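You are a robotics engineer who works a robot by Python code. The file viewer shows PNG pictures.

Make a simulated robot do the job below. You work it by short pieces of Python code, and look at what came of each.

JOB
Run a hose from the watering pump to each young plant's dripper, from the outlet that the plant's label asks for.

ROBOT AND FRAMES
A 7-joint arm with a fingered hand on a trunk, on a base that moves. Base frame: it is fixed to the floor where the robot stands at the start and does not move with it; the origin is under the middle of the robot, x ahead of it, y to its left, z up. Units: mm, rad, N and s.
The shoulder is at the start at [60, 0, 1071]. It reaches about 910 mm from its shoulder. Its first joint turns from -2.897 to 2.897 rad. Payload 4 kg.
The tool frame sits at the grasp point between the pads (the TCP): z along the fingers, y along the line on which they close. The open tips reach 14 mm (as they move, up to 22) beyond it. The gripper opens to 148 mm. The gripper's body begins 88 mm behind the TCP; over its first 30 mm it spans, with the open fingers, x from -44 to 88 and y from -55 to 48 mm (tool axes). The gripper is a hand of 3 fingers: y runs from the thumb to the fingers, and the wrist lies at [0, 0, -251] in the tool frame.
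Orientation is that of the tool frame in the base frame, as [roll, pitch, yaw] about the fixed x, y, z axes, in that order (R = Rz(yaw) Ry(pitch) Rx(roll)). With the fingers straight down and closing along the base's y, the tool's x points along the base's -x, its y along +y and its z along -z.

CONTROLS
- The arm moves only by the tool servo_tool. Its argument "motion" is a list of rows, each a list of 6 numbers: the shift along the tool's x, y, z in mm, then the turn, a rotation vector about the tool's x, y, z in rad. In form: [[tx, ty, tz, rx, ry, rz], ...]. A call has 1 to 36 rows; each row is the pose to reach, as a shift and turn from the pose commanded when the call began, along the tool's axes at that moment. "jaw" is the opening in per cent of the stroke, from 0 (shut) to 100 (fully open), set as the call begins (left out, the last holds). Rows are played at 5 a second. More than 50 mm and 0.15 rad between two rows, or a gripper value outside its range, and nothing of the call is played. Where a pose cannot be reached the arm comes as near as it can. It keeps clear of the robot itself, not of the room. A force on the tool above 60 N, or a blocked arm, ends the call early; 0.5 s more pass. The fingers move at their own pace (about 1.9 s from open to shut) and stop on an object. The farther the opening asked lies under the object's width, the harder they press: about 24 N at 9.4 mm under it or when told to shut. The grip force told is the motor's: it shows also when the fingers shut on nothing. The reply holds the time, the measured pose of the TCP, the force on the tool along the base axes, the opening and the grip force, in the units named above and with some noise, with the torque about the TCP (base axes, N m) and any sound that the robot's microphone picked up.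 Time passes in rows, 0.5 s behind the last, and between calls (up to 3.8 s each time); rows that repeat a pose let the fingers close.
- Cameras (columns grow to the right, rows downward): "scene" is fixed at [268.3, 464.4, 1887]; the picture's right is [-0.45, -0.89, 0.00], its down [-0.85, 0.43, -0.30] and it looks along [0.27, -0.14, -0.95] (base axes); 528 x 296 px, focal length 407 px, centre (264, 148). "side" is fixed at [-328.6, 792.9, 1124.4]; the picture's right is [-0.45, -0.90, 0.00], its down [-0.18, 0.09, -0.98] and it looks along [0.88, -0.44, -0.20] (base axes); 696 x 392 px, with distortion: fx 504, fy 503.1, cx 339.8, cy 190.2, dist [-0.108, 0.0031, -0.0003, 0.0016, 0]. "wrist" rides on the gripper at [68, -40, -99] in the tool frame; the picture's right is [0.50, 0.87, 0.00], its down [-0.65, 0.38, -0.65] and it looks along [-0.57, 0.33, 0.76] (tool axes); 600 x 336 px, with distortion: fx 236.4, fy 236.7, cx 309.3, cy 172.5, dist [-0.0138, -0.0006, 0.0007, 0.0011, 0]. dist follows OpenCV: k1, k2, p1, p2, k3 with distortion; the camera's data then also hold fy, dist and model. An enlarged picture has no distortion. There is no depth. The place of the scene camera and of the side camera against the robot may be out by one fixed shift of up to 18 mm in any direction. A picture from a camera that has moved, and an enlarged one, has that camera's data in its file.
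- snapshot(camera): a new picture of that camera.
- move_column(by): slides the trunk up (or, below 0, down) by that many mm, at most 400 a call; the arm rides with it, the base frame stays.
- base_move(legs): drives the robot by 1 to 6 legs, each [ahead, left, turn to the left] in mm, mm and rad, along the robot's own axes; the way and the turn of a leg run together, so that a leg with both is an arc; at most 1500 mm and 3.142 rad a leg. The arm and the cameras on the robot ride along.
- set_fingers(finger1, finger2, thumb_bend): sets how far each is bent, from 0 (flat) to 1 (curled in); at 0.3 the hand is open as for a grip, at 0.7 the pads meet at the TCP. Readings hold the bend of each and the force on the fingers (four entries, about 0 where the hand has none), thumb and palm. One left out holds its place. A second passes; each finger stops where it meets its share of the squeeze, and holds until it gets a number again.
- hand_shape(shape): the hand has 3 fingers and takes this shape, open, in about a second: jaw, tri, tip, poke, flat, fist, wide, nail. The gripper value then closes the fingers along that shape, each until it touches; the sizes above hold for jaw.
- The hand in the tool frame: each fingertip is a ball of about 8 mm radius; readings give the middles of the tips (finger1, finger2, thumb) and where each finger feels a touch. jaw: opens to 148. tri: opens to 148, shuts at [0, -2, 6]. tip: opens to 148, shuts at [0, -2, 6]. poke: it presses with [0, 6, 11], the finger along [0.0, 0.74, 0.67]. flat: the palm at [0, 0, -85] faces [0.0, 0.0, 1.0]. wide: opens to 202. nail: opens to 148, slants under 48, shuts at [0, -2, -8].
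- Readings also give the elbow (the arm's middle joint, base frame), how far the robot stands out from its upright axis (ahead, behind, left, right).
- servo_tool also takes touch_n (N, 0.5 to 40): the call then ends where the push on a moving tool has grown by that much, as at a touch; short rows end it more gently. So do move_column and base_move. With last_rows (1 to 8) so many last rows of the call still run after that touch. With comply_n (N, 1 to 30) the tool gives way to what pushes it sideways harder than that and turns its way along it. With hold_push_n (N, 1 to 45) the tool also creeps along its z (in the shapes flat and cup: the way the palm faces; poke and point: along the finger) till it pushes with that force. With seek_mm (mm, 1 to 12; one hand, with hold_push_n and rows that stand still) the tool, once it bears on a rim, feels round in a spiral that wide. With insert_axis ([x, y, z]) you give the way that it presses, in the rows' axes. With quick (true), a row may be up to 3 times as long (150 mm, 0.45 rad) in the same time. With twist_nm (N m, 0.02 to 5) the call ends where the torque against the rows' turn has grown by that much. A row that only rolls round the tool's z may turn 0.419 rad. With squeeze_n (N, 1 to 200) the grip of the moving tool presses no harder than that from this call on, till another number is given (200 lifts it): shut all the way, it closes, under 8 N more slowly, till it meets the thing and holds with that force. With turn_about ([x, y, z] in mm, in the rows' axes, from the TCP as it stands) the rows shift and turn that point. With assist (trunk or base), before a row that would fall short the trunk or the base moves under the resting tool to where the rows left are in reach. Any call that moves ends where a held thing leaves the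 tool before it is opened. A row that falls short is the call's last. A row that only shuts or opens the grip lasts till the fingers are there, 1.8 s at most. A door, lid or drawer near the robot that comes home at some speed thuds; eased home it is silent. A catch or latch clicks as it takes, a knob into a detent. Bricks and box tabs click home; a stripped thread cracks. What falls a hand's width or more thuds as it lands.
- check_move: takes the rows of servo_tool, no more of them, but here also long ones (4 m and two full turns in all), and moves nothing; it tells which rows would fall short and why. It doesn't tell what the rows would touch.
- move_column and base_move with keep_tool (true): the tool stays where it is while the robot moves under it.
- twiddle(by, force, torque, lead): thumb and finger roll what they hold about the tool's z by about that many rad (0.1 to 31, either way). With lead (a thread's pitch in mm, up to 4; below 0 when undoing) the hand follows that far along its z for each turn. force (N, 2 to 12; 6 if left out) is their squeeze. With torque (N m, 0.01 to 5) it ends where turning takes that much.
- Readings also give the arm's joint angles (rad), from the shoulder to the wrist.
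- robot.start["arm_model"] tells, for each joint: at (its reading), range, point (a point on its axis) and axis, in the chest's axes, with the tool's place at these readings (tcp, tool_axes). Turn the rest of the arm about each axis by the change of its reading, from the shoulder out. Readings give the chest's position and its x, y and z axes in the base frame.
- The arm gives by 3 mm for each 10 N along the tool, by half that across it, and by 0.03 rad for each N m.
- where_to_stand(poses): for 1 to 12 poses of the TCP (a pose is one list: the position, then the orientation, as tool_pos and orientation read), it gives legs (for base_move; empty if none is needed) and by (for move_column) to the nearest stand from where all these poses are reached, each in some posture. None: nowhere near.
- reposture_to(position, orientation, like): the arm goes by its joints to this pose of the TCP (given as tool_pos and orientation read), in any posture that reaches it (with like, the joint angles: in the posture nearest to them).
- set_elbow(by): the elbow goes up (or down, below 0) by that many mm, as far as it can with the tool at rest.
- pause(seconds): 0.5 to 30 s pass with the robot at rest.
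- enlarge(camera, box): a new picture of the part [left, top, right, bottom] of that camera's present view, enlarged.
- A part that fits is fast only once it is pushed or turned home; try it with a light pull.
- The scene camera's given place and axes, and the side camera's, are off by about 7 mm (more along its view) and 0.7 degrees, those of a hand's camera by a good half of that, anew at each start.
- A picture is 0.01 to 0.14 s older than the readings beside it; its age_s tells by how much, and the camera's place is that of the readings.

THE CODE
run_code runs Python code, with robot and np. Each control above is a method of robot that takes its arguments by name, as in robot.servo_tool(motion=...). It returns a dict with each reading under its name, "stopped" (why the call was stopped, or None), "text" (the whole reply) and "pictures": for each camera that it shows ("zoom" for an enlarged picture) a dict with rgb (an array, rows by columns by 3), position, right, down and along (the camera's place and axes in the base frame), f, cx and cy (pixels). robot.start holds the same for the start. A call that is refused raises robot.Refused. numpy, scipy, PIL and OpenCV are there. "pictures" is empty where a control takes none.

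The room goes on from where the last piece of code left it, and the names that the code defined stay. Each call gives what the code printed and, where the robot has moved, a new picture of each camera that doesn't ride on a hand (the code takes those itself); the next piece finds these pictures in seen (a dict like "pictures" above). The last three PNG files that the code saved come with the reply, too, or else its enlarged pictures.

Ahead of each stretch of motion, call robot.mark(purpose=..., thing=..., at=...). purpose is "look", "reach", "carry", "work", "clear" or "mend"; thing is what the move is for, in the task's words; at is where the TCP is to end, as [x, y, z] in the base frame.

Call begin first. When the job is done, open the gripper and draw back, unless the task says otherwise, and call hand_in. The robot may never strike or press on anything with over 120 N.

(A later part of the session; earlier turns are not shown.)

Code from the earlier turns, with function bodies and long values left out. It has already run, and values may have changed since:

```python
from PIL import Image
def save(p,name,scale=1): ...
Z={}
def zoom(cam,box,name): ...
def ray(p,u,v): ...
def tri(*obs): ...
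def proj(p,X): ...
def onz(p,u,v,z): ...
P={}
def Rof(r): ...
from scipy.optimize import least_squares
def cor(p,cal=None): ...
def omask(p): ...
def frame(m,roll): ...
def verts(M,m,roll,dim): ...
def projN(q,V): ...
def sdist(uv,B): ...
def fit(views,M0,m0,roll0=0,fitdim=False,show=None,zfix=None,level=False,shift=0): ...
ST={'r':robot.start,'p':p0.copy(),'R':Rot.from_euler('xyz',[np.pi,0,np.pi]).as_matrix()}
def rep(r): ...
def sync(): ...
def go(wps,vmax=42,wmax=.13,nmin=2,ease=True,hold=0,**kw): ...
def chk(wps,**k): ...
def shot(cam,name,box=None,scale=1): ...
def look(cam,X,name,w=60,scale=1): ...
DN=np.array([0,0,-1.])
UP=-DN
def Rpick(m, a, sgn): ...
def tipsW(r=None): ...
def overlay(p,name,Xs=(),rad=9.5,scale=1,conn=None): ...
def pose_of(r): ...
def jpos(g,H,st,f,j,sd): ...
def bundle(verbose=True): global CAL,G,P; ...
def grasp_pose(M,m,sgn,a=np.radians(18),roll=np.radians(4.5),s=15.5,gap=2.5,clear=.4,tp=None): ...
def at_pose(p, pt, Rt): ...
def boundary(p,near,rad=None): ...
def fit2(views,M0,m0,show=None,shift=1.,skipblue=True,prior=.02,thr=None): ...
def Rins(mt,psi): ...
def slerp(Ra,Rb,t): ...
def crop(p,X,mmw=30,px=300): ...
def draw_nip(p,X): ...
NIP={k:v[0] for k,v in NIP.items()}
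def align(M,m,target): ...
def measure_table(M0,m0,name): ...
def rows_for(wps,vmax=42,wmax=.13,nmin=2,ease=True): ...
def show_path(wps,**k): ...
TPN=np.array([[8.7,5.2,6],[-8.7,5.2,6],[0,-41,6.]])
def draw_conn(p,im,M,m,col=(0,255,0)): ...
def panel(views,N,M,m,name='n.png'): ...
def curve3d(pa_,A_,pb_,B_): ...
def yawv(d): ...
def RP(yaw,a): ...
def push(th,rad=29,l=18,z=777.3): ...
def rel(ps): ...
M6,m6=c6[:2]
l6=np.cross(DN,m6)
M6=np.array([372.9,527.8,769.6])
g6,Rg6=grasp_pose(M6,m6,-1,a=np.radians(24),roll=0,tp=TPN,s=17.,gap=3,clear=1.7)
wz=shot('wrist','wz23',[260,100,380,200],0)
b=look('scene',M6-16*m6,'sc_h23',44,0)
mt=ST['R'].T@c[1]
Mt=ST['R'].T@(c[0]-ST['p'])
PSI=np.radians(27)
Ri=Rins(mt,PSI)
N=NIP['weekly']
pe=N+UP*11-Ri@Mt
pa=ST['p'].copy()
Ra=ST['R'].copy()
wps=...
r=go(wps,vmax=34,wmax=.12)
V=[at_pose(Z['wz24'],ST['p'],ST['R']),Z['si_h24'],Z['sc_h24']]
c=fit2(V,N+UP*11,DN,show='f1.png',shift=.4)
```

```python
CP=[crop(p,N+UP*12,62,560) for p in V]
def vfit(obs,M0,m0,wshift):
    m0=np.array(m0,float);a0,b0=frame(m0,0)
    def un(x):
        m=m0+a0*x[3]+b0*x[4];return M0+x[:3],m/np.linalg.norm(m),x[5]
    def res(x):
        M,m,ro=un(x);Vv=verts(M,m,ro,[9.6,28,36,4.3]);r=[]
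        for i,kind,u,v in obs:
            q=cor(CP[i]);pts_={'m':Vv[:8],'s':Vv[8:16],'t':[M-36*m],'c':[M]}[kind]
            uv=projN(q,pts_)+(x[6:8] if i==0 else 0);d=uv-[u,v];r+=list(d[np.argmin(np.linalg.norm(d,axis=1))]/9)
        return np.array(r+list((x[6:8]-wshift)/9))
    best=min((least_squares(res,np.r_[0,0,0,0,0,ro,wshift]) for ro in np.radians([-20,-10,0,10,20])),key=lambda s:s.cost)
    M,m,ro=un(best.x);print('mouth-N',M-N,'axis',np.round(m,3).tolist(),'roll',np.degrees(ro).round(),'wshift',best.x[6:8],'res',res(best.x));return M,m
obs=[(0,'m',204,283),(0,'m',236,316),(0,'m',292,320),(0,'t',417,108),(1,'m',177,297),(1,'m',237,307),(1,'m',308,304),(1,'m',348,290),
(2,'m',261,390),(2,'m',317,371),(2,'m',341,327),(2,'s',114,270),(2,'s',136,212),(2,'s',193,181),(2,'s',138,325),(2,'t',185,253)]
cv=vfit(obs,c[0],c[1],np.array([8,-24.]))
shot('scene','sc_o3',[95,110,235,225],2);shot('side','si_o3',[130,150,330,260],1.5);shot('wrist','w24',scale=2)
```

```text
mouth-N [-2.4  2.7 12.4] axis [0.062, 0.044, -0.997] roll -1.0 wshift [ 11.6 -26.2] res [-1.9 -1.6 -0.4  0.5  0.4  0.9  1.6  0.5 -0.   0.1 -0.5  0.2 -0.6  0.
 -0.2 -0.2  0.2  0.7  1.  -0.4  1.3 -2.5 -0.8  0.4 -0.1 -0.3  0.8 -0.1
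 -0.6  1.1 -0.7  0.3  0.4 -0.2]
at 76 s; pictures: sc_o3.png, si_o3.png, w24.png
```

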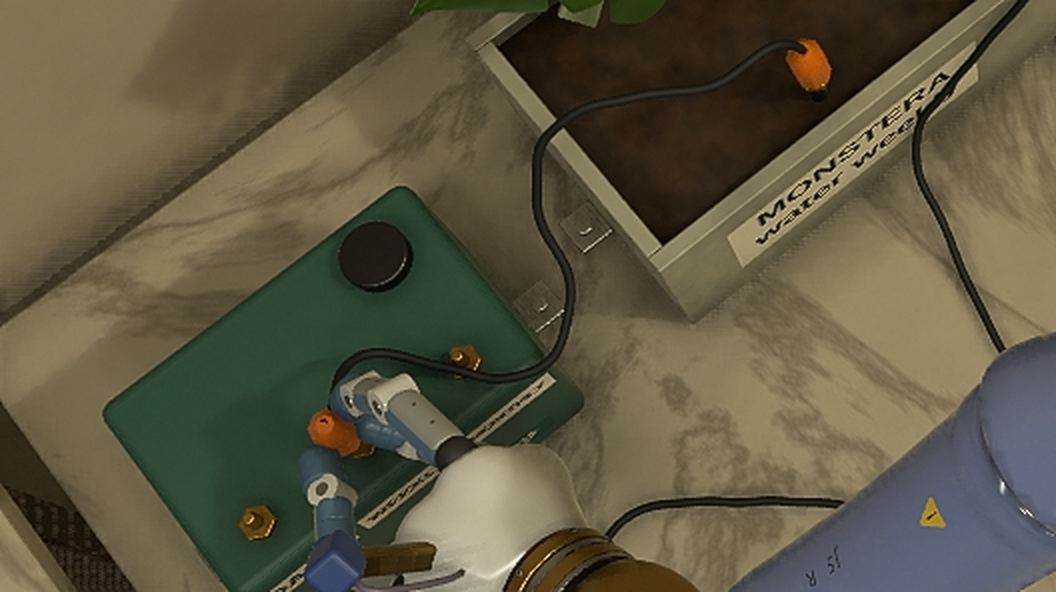

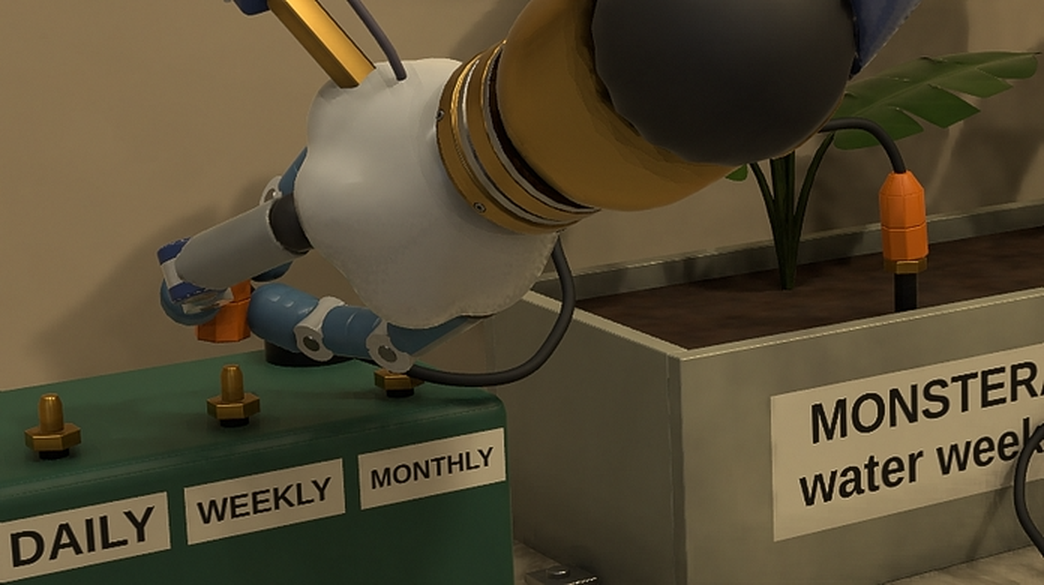

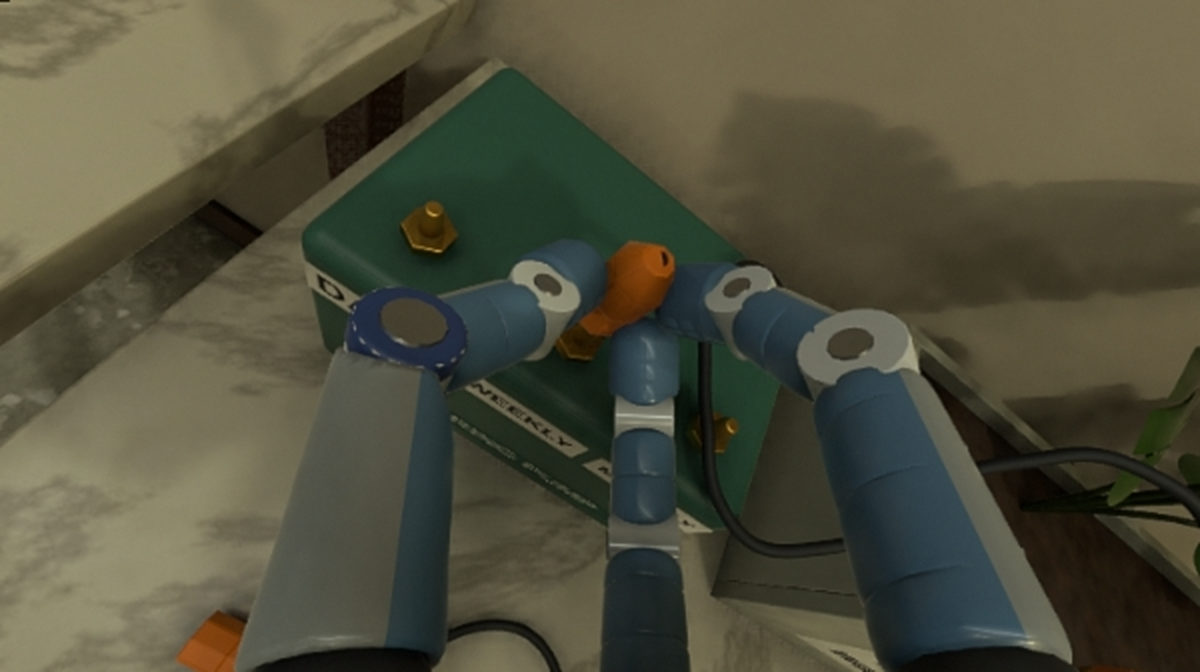

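```python
pn,Rn,Mt=align(N+[-1.6,2.4,12.0],[.065,.042,-1],N+UP*2.5)
r=go([(pn,Rn)],vmax=4,wmax=.04)
shot('wrist','wz25',[240,80,380,215],0);look('side',N+UP*12,'si_h25',70,1.5);look('scene',N+UP*15,'sc_h25',50,0)
V=[at_pose(Z['wz25'],ST['p'],ST['R']),Z['si_h25'],Z['sc_h25']]
c=fit2(V,N+UP*2.5,DN,shift=.4);print(c[0]-N);panel(V,N,N+UP*2.5,DN)
```

```text
t 77.0 stopped None pos [587.3, 669.1, 915.9] F [-0.2, 0.4, -0.4] T [-0.03, -0.03, -0.03] open 13.8 grip 17.3 
 bend [0.68, 0.68, 0.66] tips [[7.5, 10.0, 7.2], [-9.3, 8.4, 6.5], [-0.6, -18.4, 7.2]] ff [9.6, 7.3, 0.0, 0.1, 17.2, 0.1] 
 q [-0.162, 0.988, 0.853, 1.806, -2.487, 0.873, -2.578] elbow [348.1, 313.7, 1232.7]
 >> touch: [[9.0, 5.3, 7.2], [-10.3, 4.2, 15.0], [1.2, -13.2, 9.1]]
 >> joints allow a turn about the tool's z of: [6.283, -1.571]
 rows 3 err [-0.6  2.4  1.2] mrad [ 1.7  2.4 -0.4]
mouth [594.5 675.9 893. ] axis [0.029, -0.003, -1.0] roll 38 cost 26.27 shifts [ 0.1 -2.  -0.1 -0.2  0.4  1. ]
 in tool: mouth [-14.5  -5.2  19.1] axis [-0.87, 0.016, 0.493]
[1.5 0.1 2.4]
at 77 s; pictures: scene, side, si_h25.png, n.png
```

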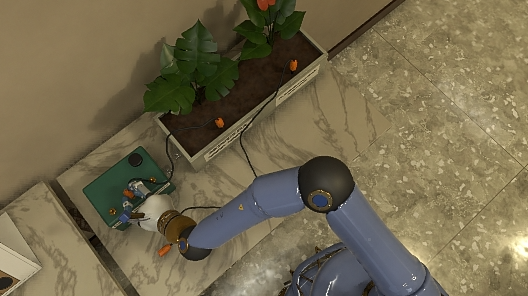

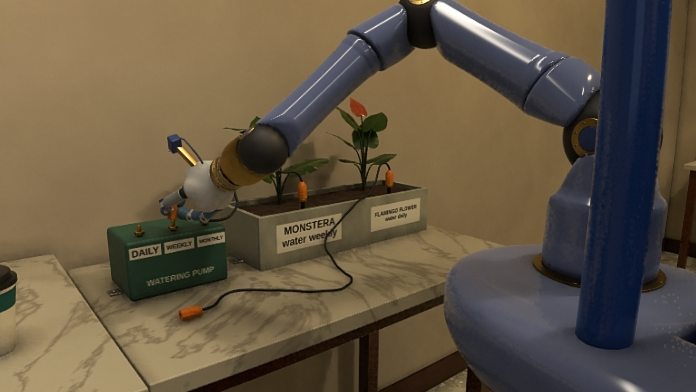

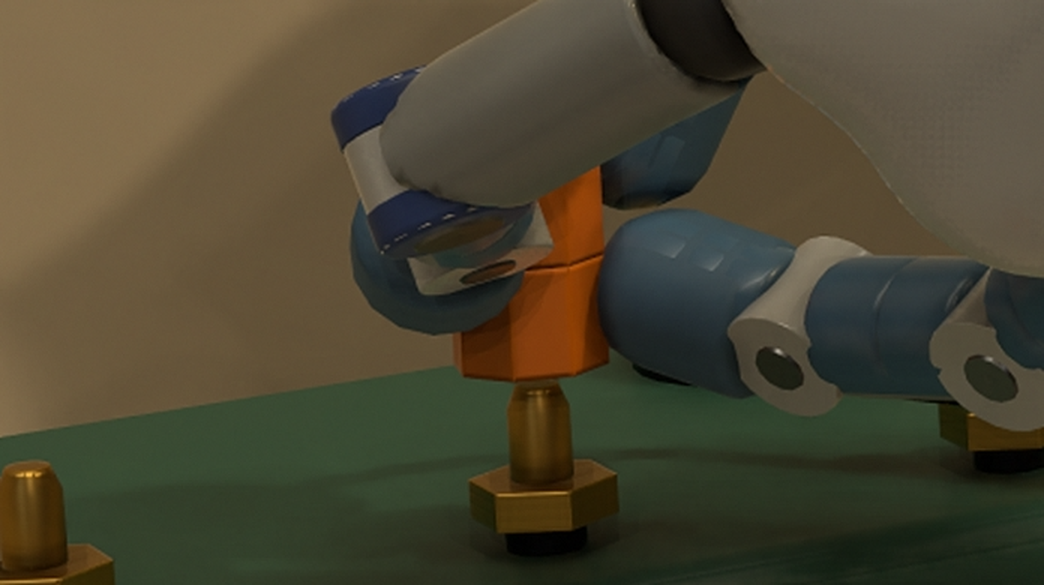

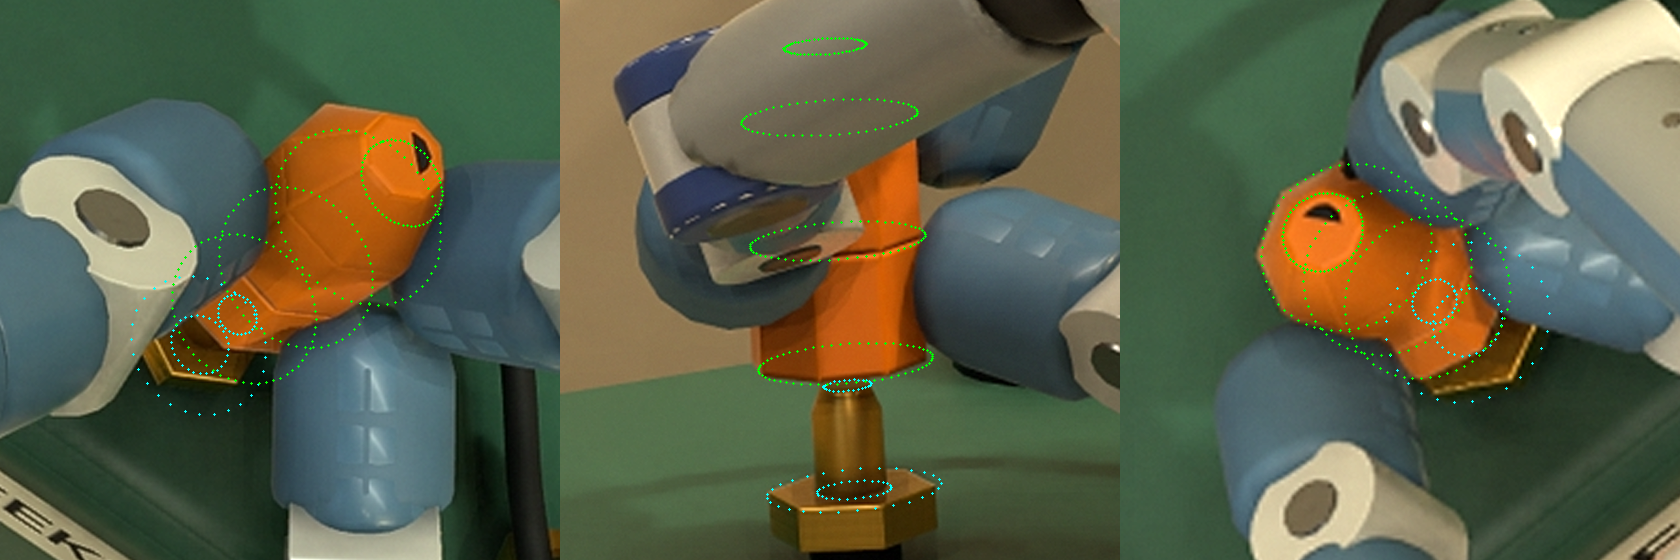

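```python
pa=ST['p'].copy();Ra=ST['R'].copy();d=np.array([-.2,-.4,0])
robot.mark(purpose='work',thing='short hose onto the weekly outlet',at=(pa+d-UP*15).tolist())
r=go([(pa+d-UP*2,Ra),(pa+d-UP*23,Ra)],vmax=2.2,ease=False,touch_n=20)
print(np.array(r['tool_pos'])-pa)
shot('wrist','wz26',[240,80,380,215],1);look('side',N+UP*5,'si_h26',70,1.5)
```

```text
t 79.4 stopped None pos [586.3, 668.8, 897.9] F [-1.9, -2.3, 12.3] T [0.14, -0.06, 0.0] open 12.4 grip 17.9 
 bend [0.68, 0.69, 0.66] tips [[9.5, 9.4, 7.2], [-7.4, 7.9, 5.5], [0.6, -17.3, 7.6]] ff [11.2, 8.1, 0.0, 0.1, 17.8, 0.1] 
 q [-0.175, 1.028, 0.833, 1.806, -2.543, 0.901, -2.536] elbow [350.0, 320.7, 1220.0]
 >> touch: [[8.9, 4.2, 7.3], [-8.0, 2.7, 14.9], [1.3, -12.9, 9.1]]
 >> joints allow a turn about the tool's z of: [6.283, -1.571]
 >> heard: snap
 rows 11 err [-1.4  2.5  6.2] mrad [ 7.8 -4.6  0.1]
[ -1.6   2.1 -16.8]
at 79 s; pictures: scene, side, wz26.png, si_h26.png
```

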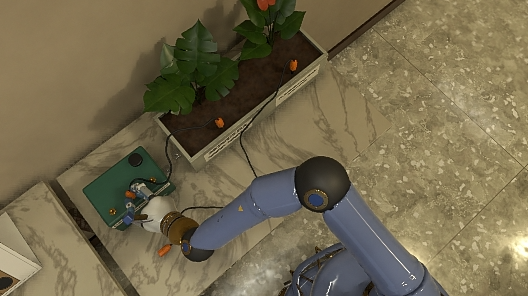

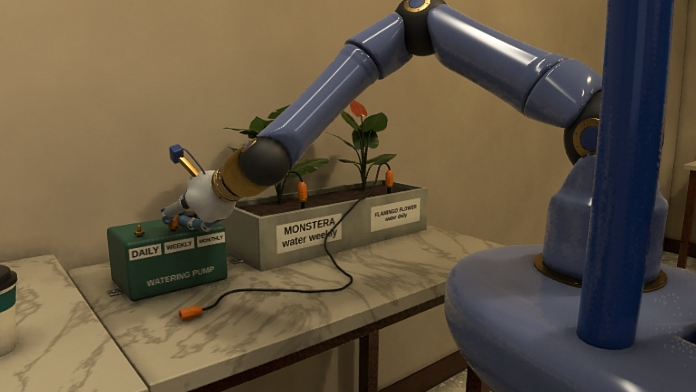

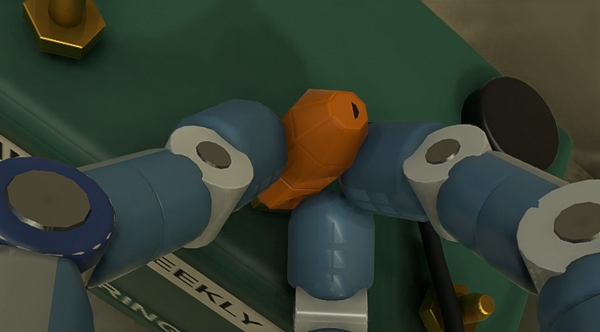

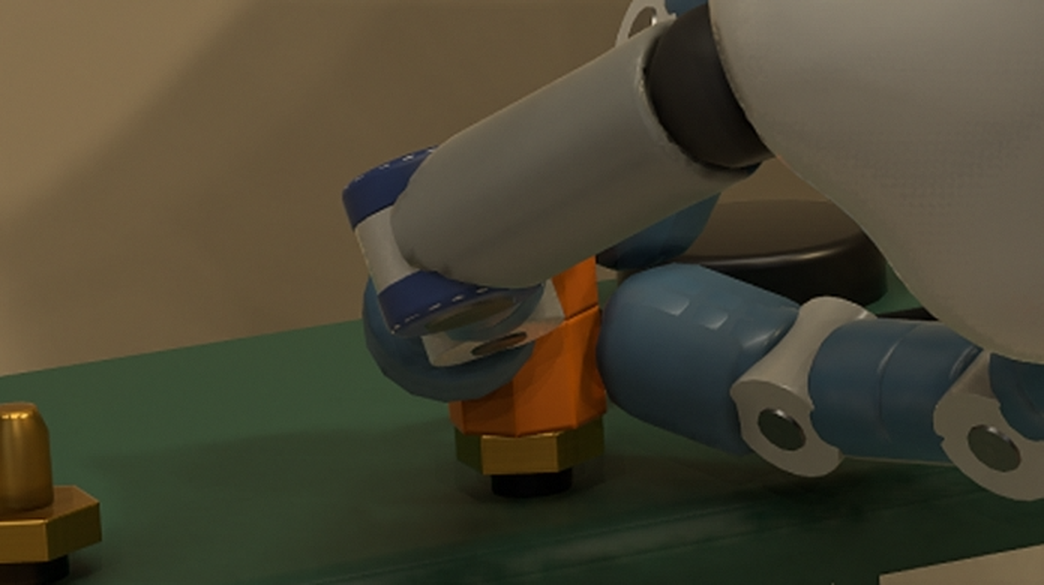

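```python
r=go([(ST['p']+UP*10,Ra)],vmax=4)
if r['contact_force'][2]<-2:
    robot.mark(purpose='clear',thing='short hose on the weekly outlet',at=[555,650,915])
    r=robot.set_fingers(thumb_bend=.54);rep(r)
look('side',N+UP*5,'si_h27',90,1.2)
c7=measure_table(P['long_L_mouth'],yawv(103),'LL2');print(P['long_L_mouth'],P['long_L_tail'])
print(fit2([Z['si_LL2'],Z['sc_left']],P['long_L_mouth'],yawv(103),shift=.3,skipblue=False))
```

```text
t 80.2 stopped None pos [586.6, 668.8, 900.8] F [-1.5, -1.2, -2.8] T [-0.05, 0.0, 0.0] open 12.2 grip 17.5 
 bend [0.68, 0.68, 0.66] tips [[8.0, 8.5, 5.7], [-9.3, 7.0, 7.5], [0.6, -17.3, 7.6]] ff [10.0, 7.3, 0.0, 0.0, 17.4, 0.0] 
 q [-0.164, 1.023, 0.848, 1.806, -2.52, 0.894, -2.564] elbow [350.6, 318.7, 1225.6]
 >> touch: [[8.1, 3.8, 7.8], [-9.3, 3.2, 16.8], [0.8, -12.7, 8.9]]
 >> joints allow a turn about the tool's z of: [6.283, -1.571]
 rows 3 err [-1.1  2.5 -0.9] mrad [ 0.3  5.1 -0.4]
t 81.5 stopped None pos [589.3, 665.8, 902.1] F [1.5, -7.5, -1.2] T [-0.02, 0.03, -0.09] open 29.1 grip 3.6 
 bend [0.69, 0.7, 0.53] tips [[8.0, 2.9, 6.2], [-6.0, 4.1, 4.5], [0.6, -40.5, 6.7]] ff [5.3, 1.8, 0.0, 0.0, 0.0, 0.0] 
 q [-0.161, 1.023, 0.848, 1.806, -2.519, 0.895, -2.562] elbow [349.1, 314.9, 1223.3]
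 >> mean force: [0.98, -6.18, -2.31]
 >> touch: [[9.0, -3.5, 6.5], [-7.6, -0.9, 13.4], -]
mouth [445.3 693.8 768.8] axis [-0.231, 0.973, -0.019] roll 3 cost 3.60 shifts [ 0.1  0.  -0.1  0. ]
 in tool: mouth [-171.3  -88.7  -38.6] axis [0.092, -0.972, 0.214]
[445.8 693.5 769.6] [453.1 657.6 770.2]
mouth [445.5 693.7 768.8] axis [-0.235, 0.972, -0.012] roll 3 cost 3.68 shifts [ 0.1  0.  -0.1  0. ]
 in tool: mouth [-171.3  -88.5  -38.5] axis [0.096, -0.974, 0.206]
(array([445.5, 693.7, 768.8]), array([-0.2,  1. , -0. ]), np.float64(0.04512602277684273))
at 81 s; pictures: scene, side, si_h27.png, f1.png
```

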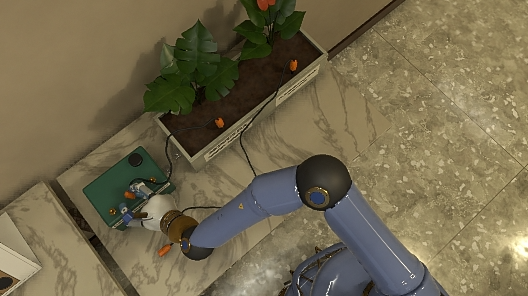

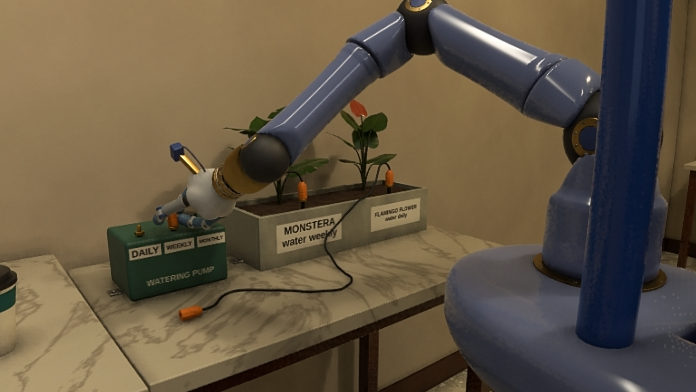

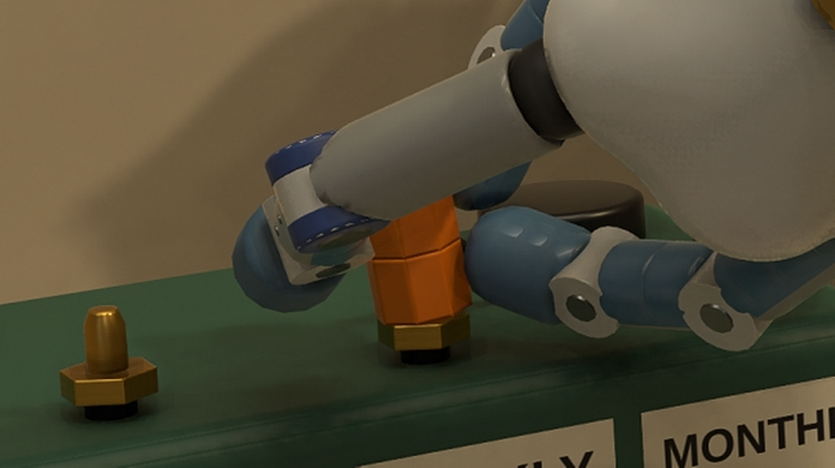

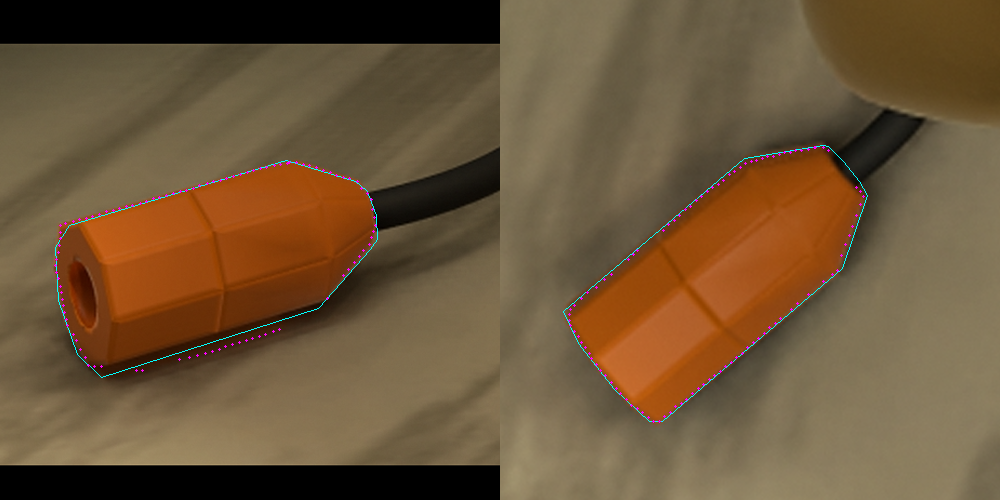

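```python
M7=np.array([445.6,693.7,769.6]);m7=yawv(103)
g7,Rg7=grasp_pose(M7,m7,-1,a=np.radians(24),roll=0,tp=TPN,s=18,gap=2.5,clear=1.7);print(g7)
pa=ST['p'].copy();Ra=ST['R'].copy();ty=Ra[:,1];back=-yawv(27)
wps=[(pa+ty*9+back*1,Ra,6),(pa+back*30+ty*11+UP*12,Ra,16),(np.array([505,655,912]),slerp(Ra,Rg7,.3)),(g7+np.array([14,-4,80]),slerp(Ra,Rg7,.85)),(g7+UP*30,Rg7),(g7,Rg7,10)]
rows,_,_=rows_for(wps,wmax=.14);ck=robot.check_move(motion=[[float(a) for a in w] for w in rows])['text'];print(len(rows),ck)
if 'every row is in reach' in ck:
    robot.mark(purpose='reach',thing='long hose, pump end',at=g7.tolist())
    r=go(wps,wmax=.14)
    shot('wrist','w28',scale=2);look('side',M7-16*m7+UP*15,'si_h28',100,1.5);look('side',NIP['weekly']+UP*5,'si_h28b',90,1.2)
```

```text
[436.3 670.6 779.2]
24 every row is in reach
fingertips at the last pose, as now bent (base frame): [[434.0, 668.0, 771.0], [429.0, 681.0, 779.0], [474.0, 686.0, 774.0]]
t 82.5 stopped stopped in row 3: the held thing left the tool; the commanded pose is now the measured one pos [589.2, 665.4, 901.4] F [-1.3, -0.1, -0.2] T [-0.02, 0.0, 0.04] open 29.1 grip 0.0 
 bend [0.69, 0.68, 0.54] tips [[9.0, 5.1, 6.1], [-9.9, 4.8, 6.1], [-0.2, -38.0, 5.6]] ff [0.0, 0.0, 0.0, 0.0, 0.0, 0.0] 
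 q [-0.155, 1.018, 0.843, 1.81, -2.527, 0.885, -2.557] elbow [352.0, 312.2, 1224.6]
 >> joints allow a turn about the tool's z of: [6.283, -1.571]
 >> stopped in row 3: the held thing left the tool; the commanded pose is now the measured one
 rows 24 err [152.9  -5.2 122.2] mrad [ -710.  -1524.4  1422.5]
at 82 s; pictures: scene, side, w28.png, si_h28.png, si_h28b.png
```

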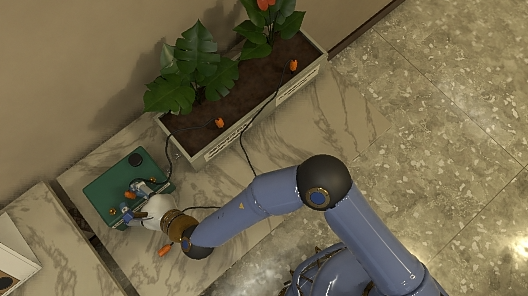

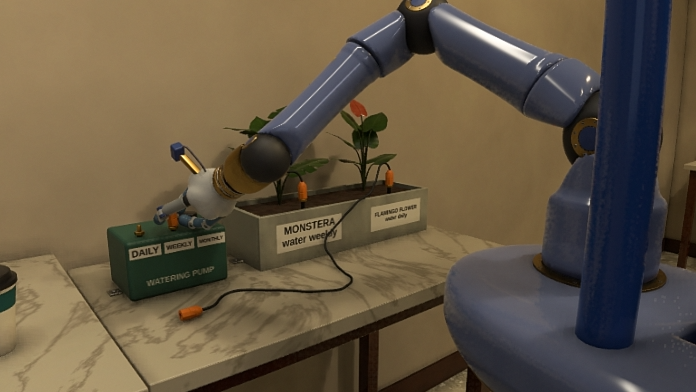

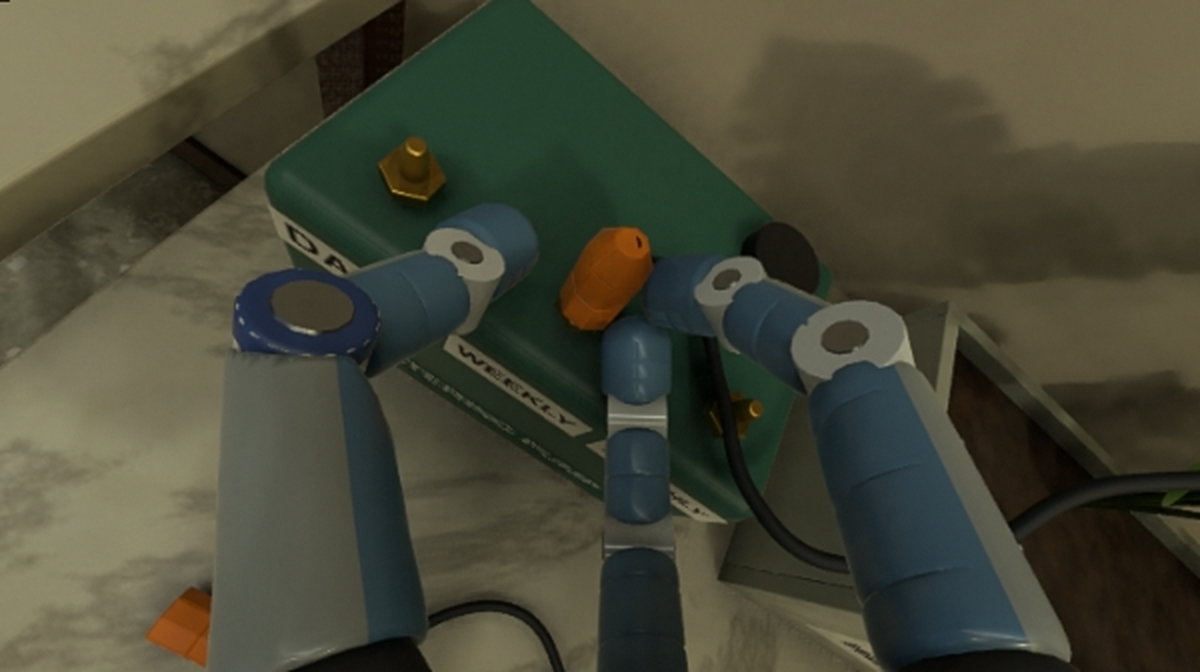

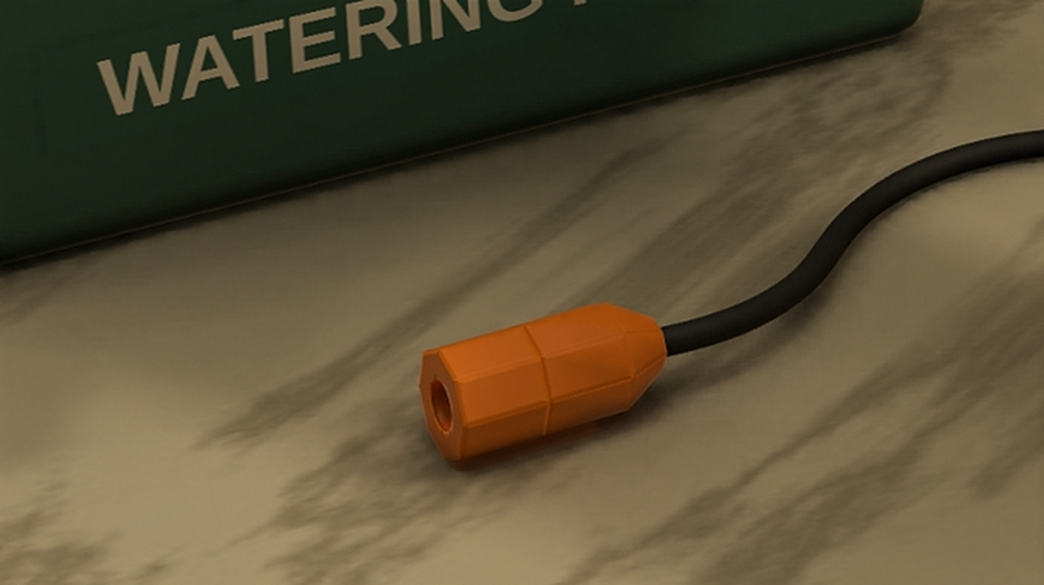

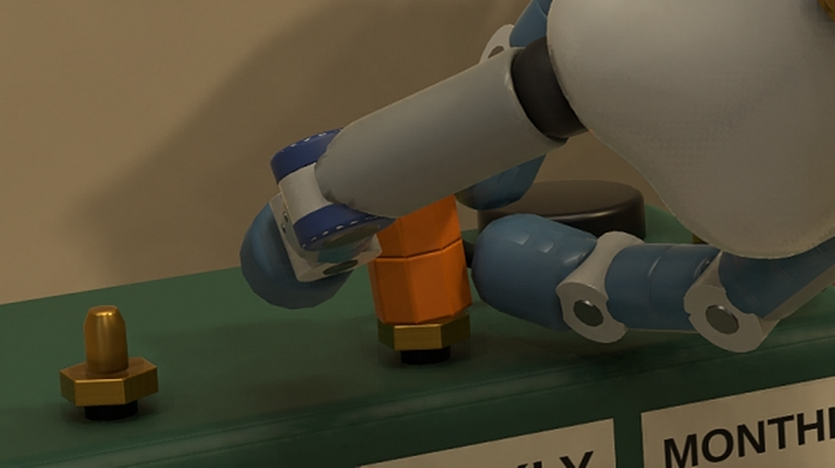

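```python
N=NIP['weekly']
a=look('side',N+UP*3,'si_h29',40,0);b=look('scene',N+UP*8,'sc_h29',40,0)
f=look('side',NIP['flam']+UP*3,'si_h29f',40,0);g=look('side',NIP['mons']+UP*3,'si_h29m',40,0)
def pan2(items,name):
    ims=[]
    for p,n in items:
        cp=crop(p,n+UP*2,54,420);ims.append(draw_conn(cp,cp['rgb'].copy(),n-UP*12,DN))
    Image.fromarray(np.hstack(ims)).save(name)
pan2([(a,N),(b,N),(g,NIP['mons']),(f,NIP['flam'])],'n.png')
Image.fromarray(np.hstack([crop(p,N-UP*8,34,520)['rgb'] for p in (Z['si_h26'],Z['si_h27'],a)])).save('n0.png')
```

```text
at 82 s; pictures: n.png, n0.png
```

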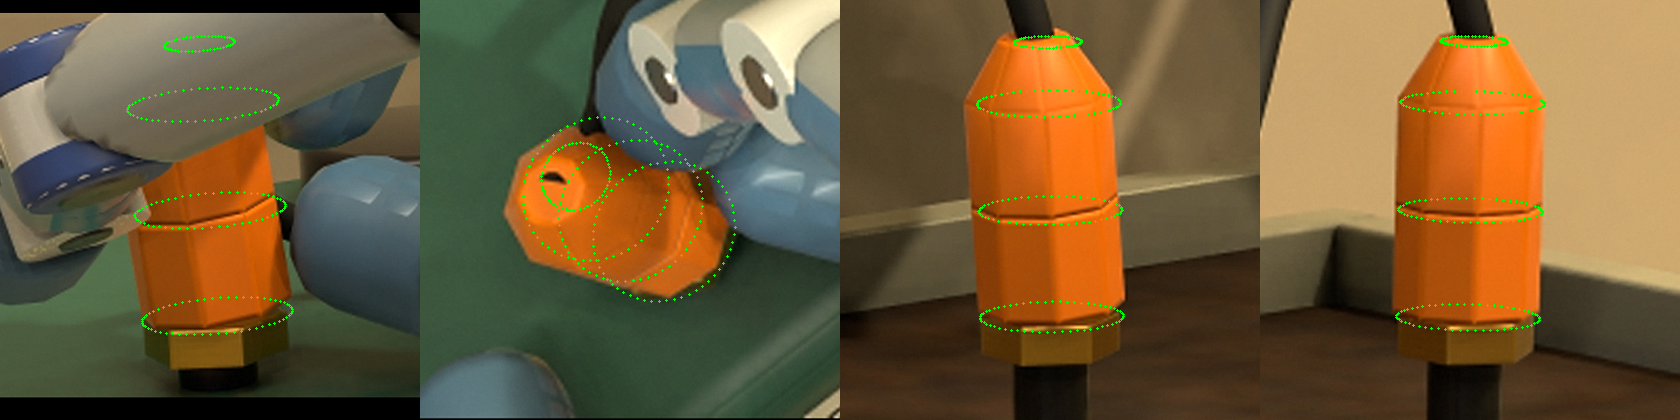

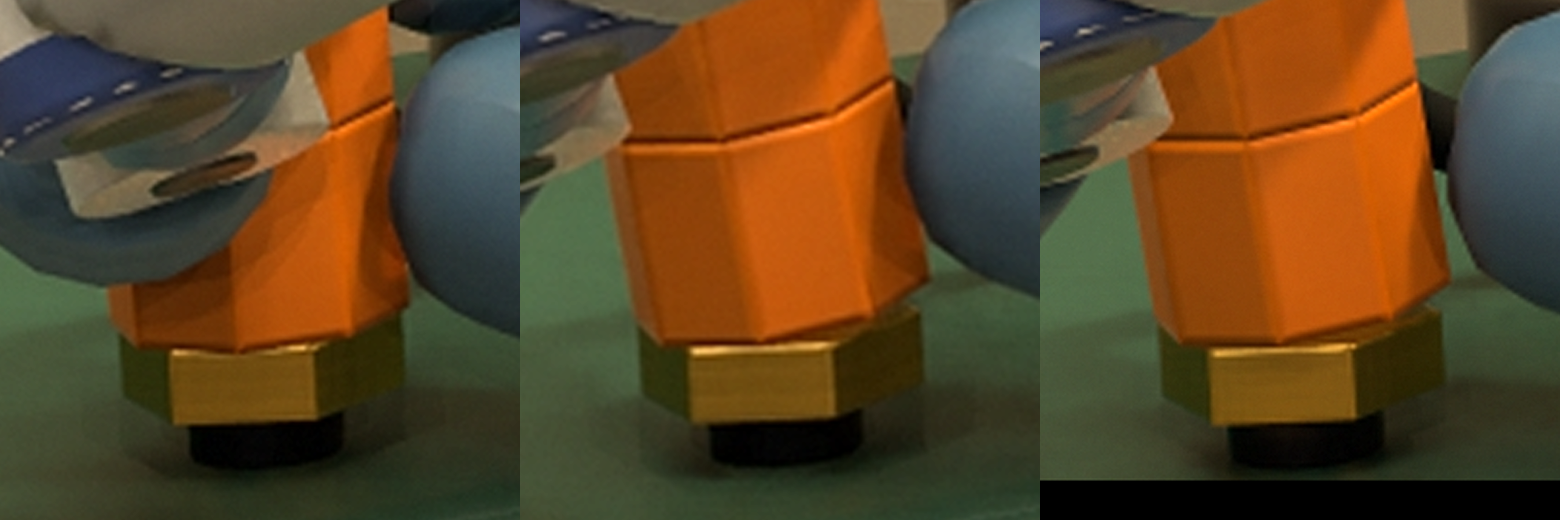

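```python
ST['p']=np.array(ST['r']['tool_pos'])-np.array([-1.1,2.5,.3]);ST['R']=Ra
tt=Ra@np.array([0,-38,6.]);over=np.array([592.6,678.3,0])-tt;over[2]=933
pa=ST['p'].copy()
robot.mark(purpose='mend',thing='short hose on the weekly outlet',at=[float(over[0]),float(over[1]),926.])
r=go([(pa+ty*3+UP*18,Ra),(np.r_[(pa+(over-pa)*.3)[:2],934],Ra),(over,Ra)],vmax=11)
look('side',N+UP*18,'si_h30',70,1.2);look('scene',N+UP*25,'sc_h30',50,1.2)
```

```text
t 84.8 stopped None pos [604.3, 643.8, 934.1] F [0.5, -0.1, -0.1] T [-0.01, 0.0, -0.02] open 28.5 grip 0.1 
 bend [0.69, 0.68, 0.54] tips [[9.0, 5.1, 6.1], [-9.9, 4.8, 6.1], [-0.2, -38.0, 5.6]] ff [0.0, 0.0, 0.0, 0.1, 0.0, 0.0] 
 q [-0.089, 0.932, 0.86, 1.833, -2.485, 0.808, -2.587] elbow [339.7, 294.6, 1249.7]
 >> joints allow a turn about the tool's z of: [6.283, -1.396]
 rows 6 err [-0.7  1.8  1.1] mrad [2.1 2.6 1.5]
at 85 s; pictures: scene, side, si_h30.png, sc_h30.png
```

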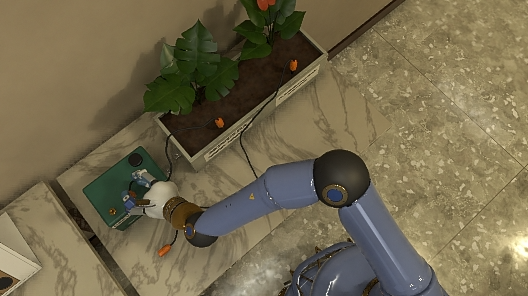

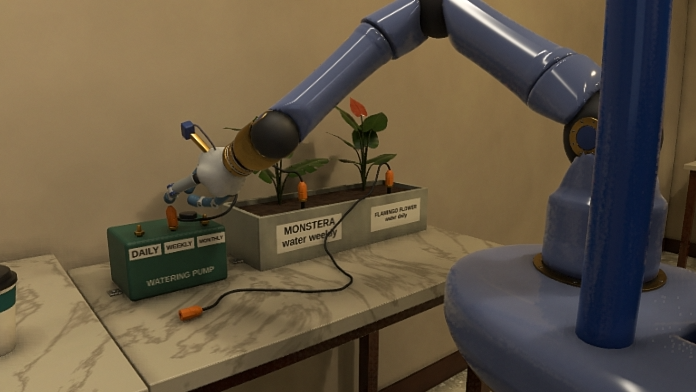

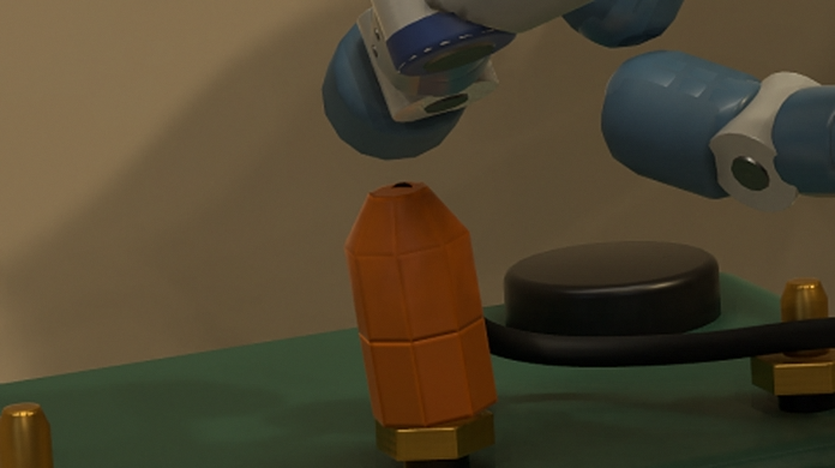

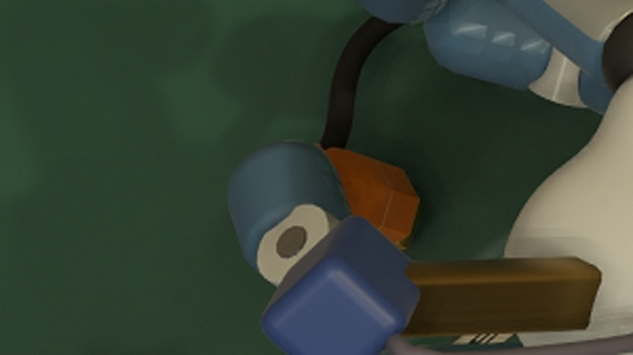

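```python
pa=ST['p'].copy()
r=go([(pa-UP*5,Ra),(pa-UP*13+np.array([.4,-3,0]),Ra)],vmax=1.7,ease=False,touch_n=10)
look('side',N+UP*12,'si_h31',70,1.2)
```

```text
t 86.9 stopped None pos [603.4, 642.0, 924.8] F [-0.3, 1.5, 7.7] T [0.35, 0.07, -0.01] open 26.8 grip 3.8 
 bend [0.69, 0.68, 0.55] tips [[9.0, 5.1, 6.1], [-9.9, 4.8, 6.1], [-0.4, -35.8, 6.0]] ff [0.0, 0.0, 0.0, 0.1, 8.0, 0.0] 
 q [-0.082, 0.956, 0.855, 1.84, -2.532, 0.82, -2.552] elbow [346.2, 290.1, 1243.8]
 >> touch: [-, -, [-5.7, -39.6, 14.6]]
 >> joints allow a turn about the tool's z of: [6.283, -1.396]
 rows 8 err [-2.   3.   4.8] mrad [14.4  1.9  1.9]
at 87 s; pictures: scene, side, si_h31.png
```

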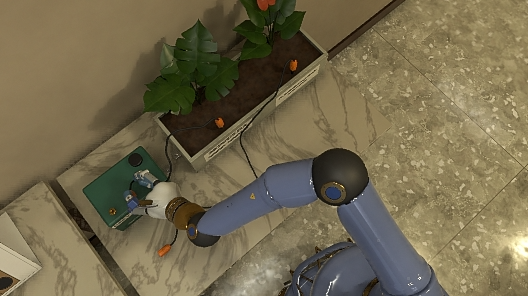

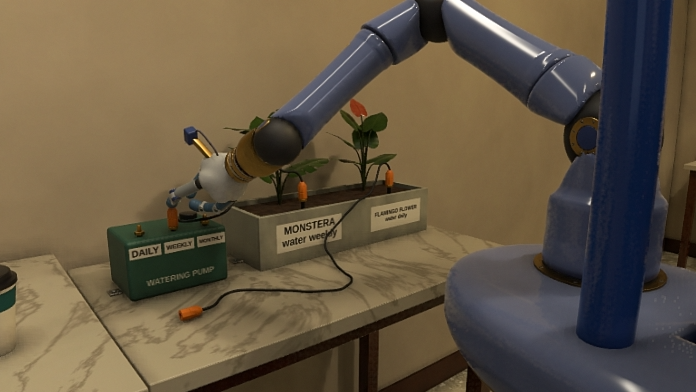

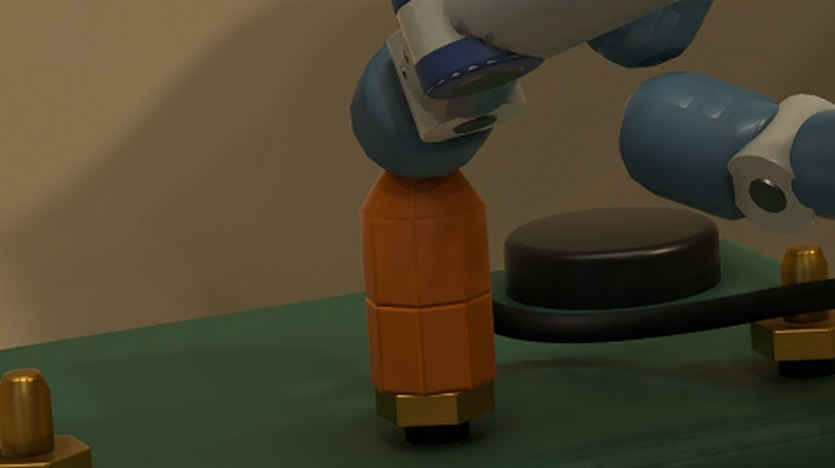

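```python
pa=ST['p'].copy()
wps=[(pa+UP*13,Ra,8),(pa+back*35+UP*22,Ra,22),(np.array([505,648,922]),slerp(Ra,Rg7,.33)),(g7+np.array([14,-4,80]),slerp(Ra,Rg7,.85)),(g7+UP*30,Rg7),(g7,Rg7,10)]
rows,_,_=rows_for(wps,wmax=.14);ck=robot.check_move(motion=[[float(a) for a in w] for w in rows])['text'];print(len(rows),ck)
if 'every row is in reach' in ck:
    robot.mark(purpose='reach',thing='long hose, pump end',at=g7.tolist())
    r=go(wps,wmax=.14)
    shot('wrist','w32',scale=2);look('side',M7-16*m7+UP*15,'si_h32',100,1.5);look('side',NIP['weekly']+UP*5,'si_h32b',90,1.2)
```

```text
24 every row is in reach
fingertips at the last pose, as now bent (base frame): [[431.0, 666.0, 772.0], [427.0, 682.0, 779.0], [469.0, 683.0, 777.0]]
t 92.1 stopped None pos [433.7, 674.5, 782.1] F [0.1, -0.6, 0.2] T [0.03, 0.01, -0.01] open 28.8 grip 0.0 
 bend [0.69, 0.68, 0.54] tips [[9.0, 5.1, 6.1], [-9.9, 4.8, 6.1], [-0.1, -37.4, 5.6]] ff [0.0, 0.0, 0.1, 0.0, 0.0, 0.1] 
 q [-0.012, 1.351, 1.159, 1.557, -1.14, 0.784, -2.004] elbow [392.2, 281.1, 1129.8]
 >> joints allow a turn about the tool's z of: [6.283, -1.047]
 rows 24 err [-2.6  3.9  2.9] mrad [-2.4  1.9 -1. ]
at 92 s; pictures: scene, side, w32.png, si_h32.png, si_h32b.png
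```

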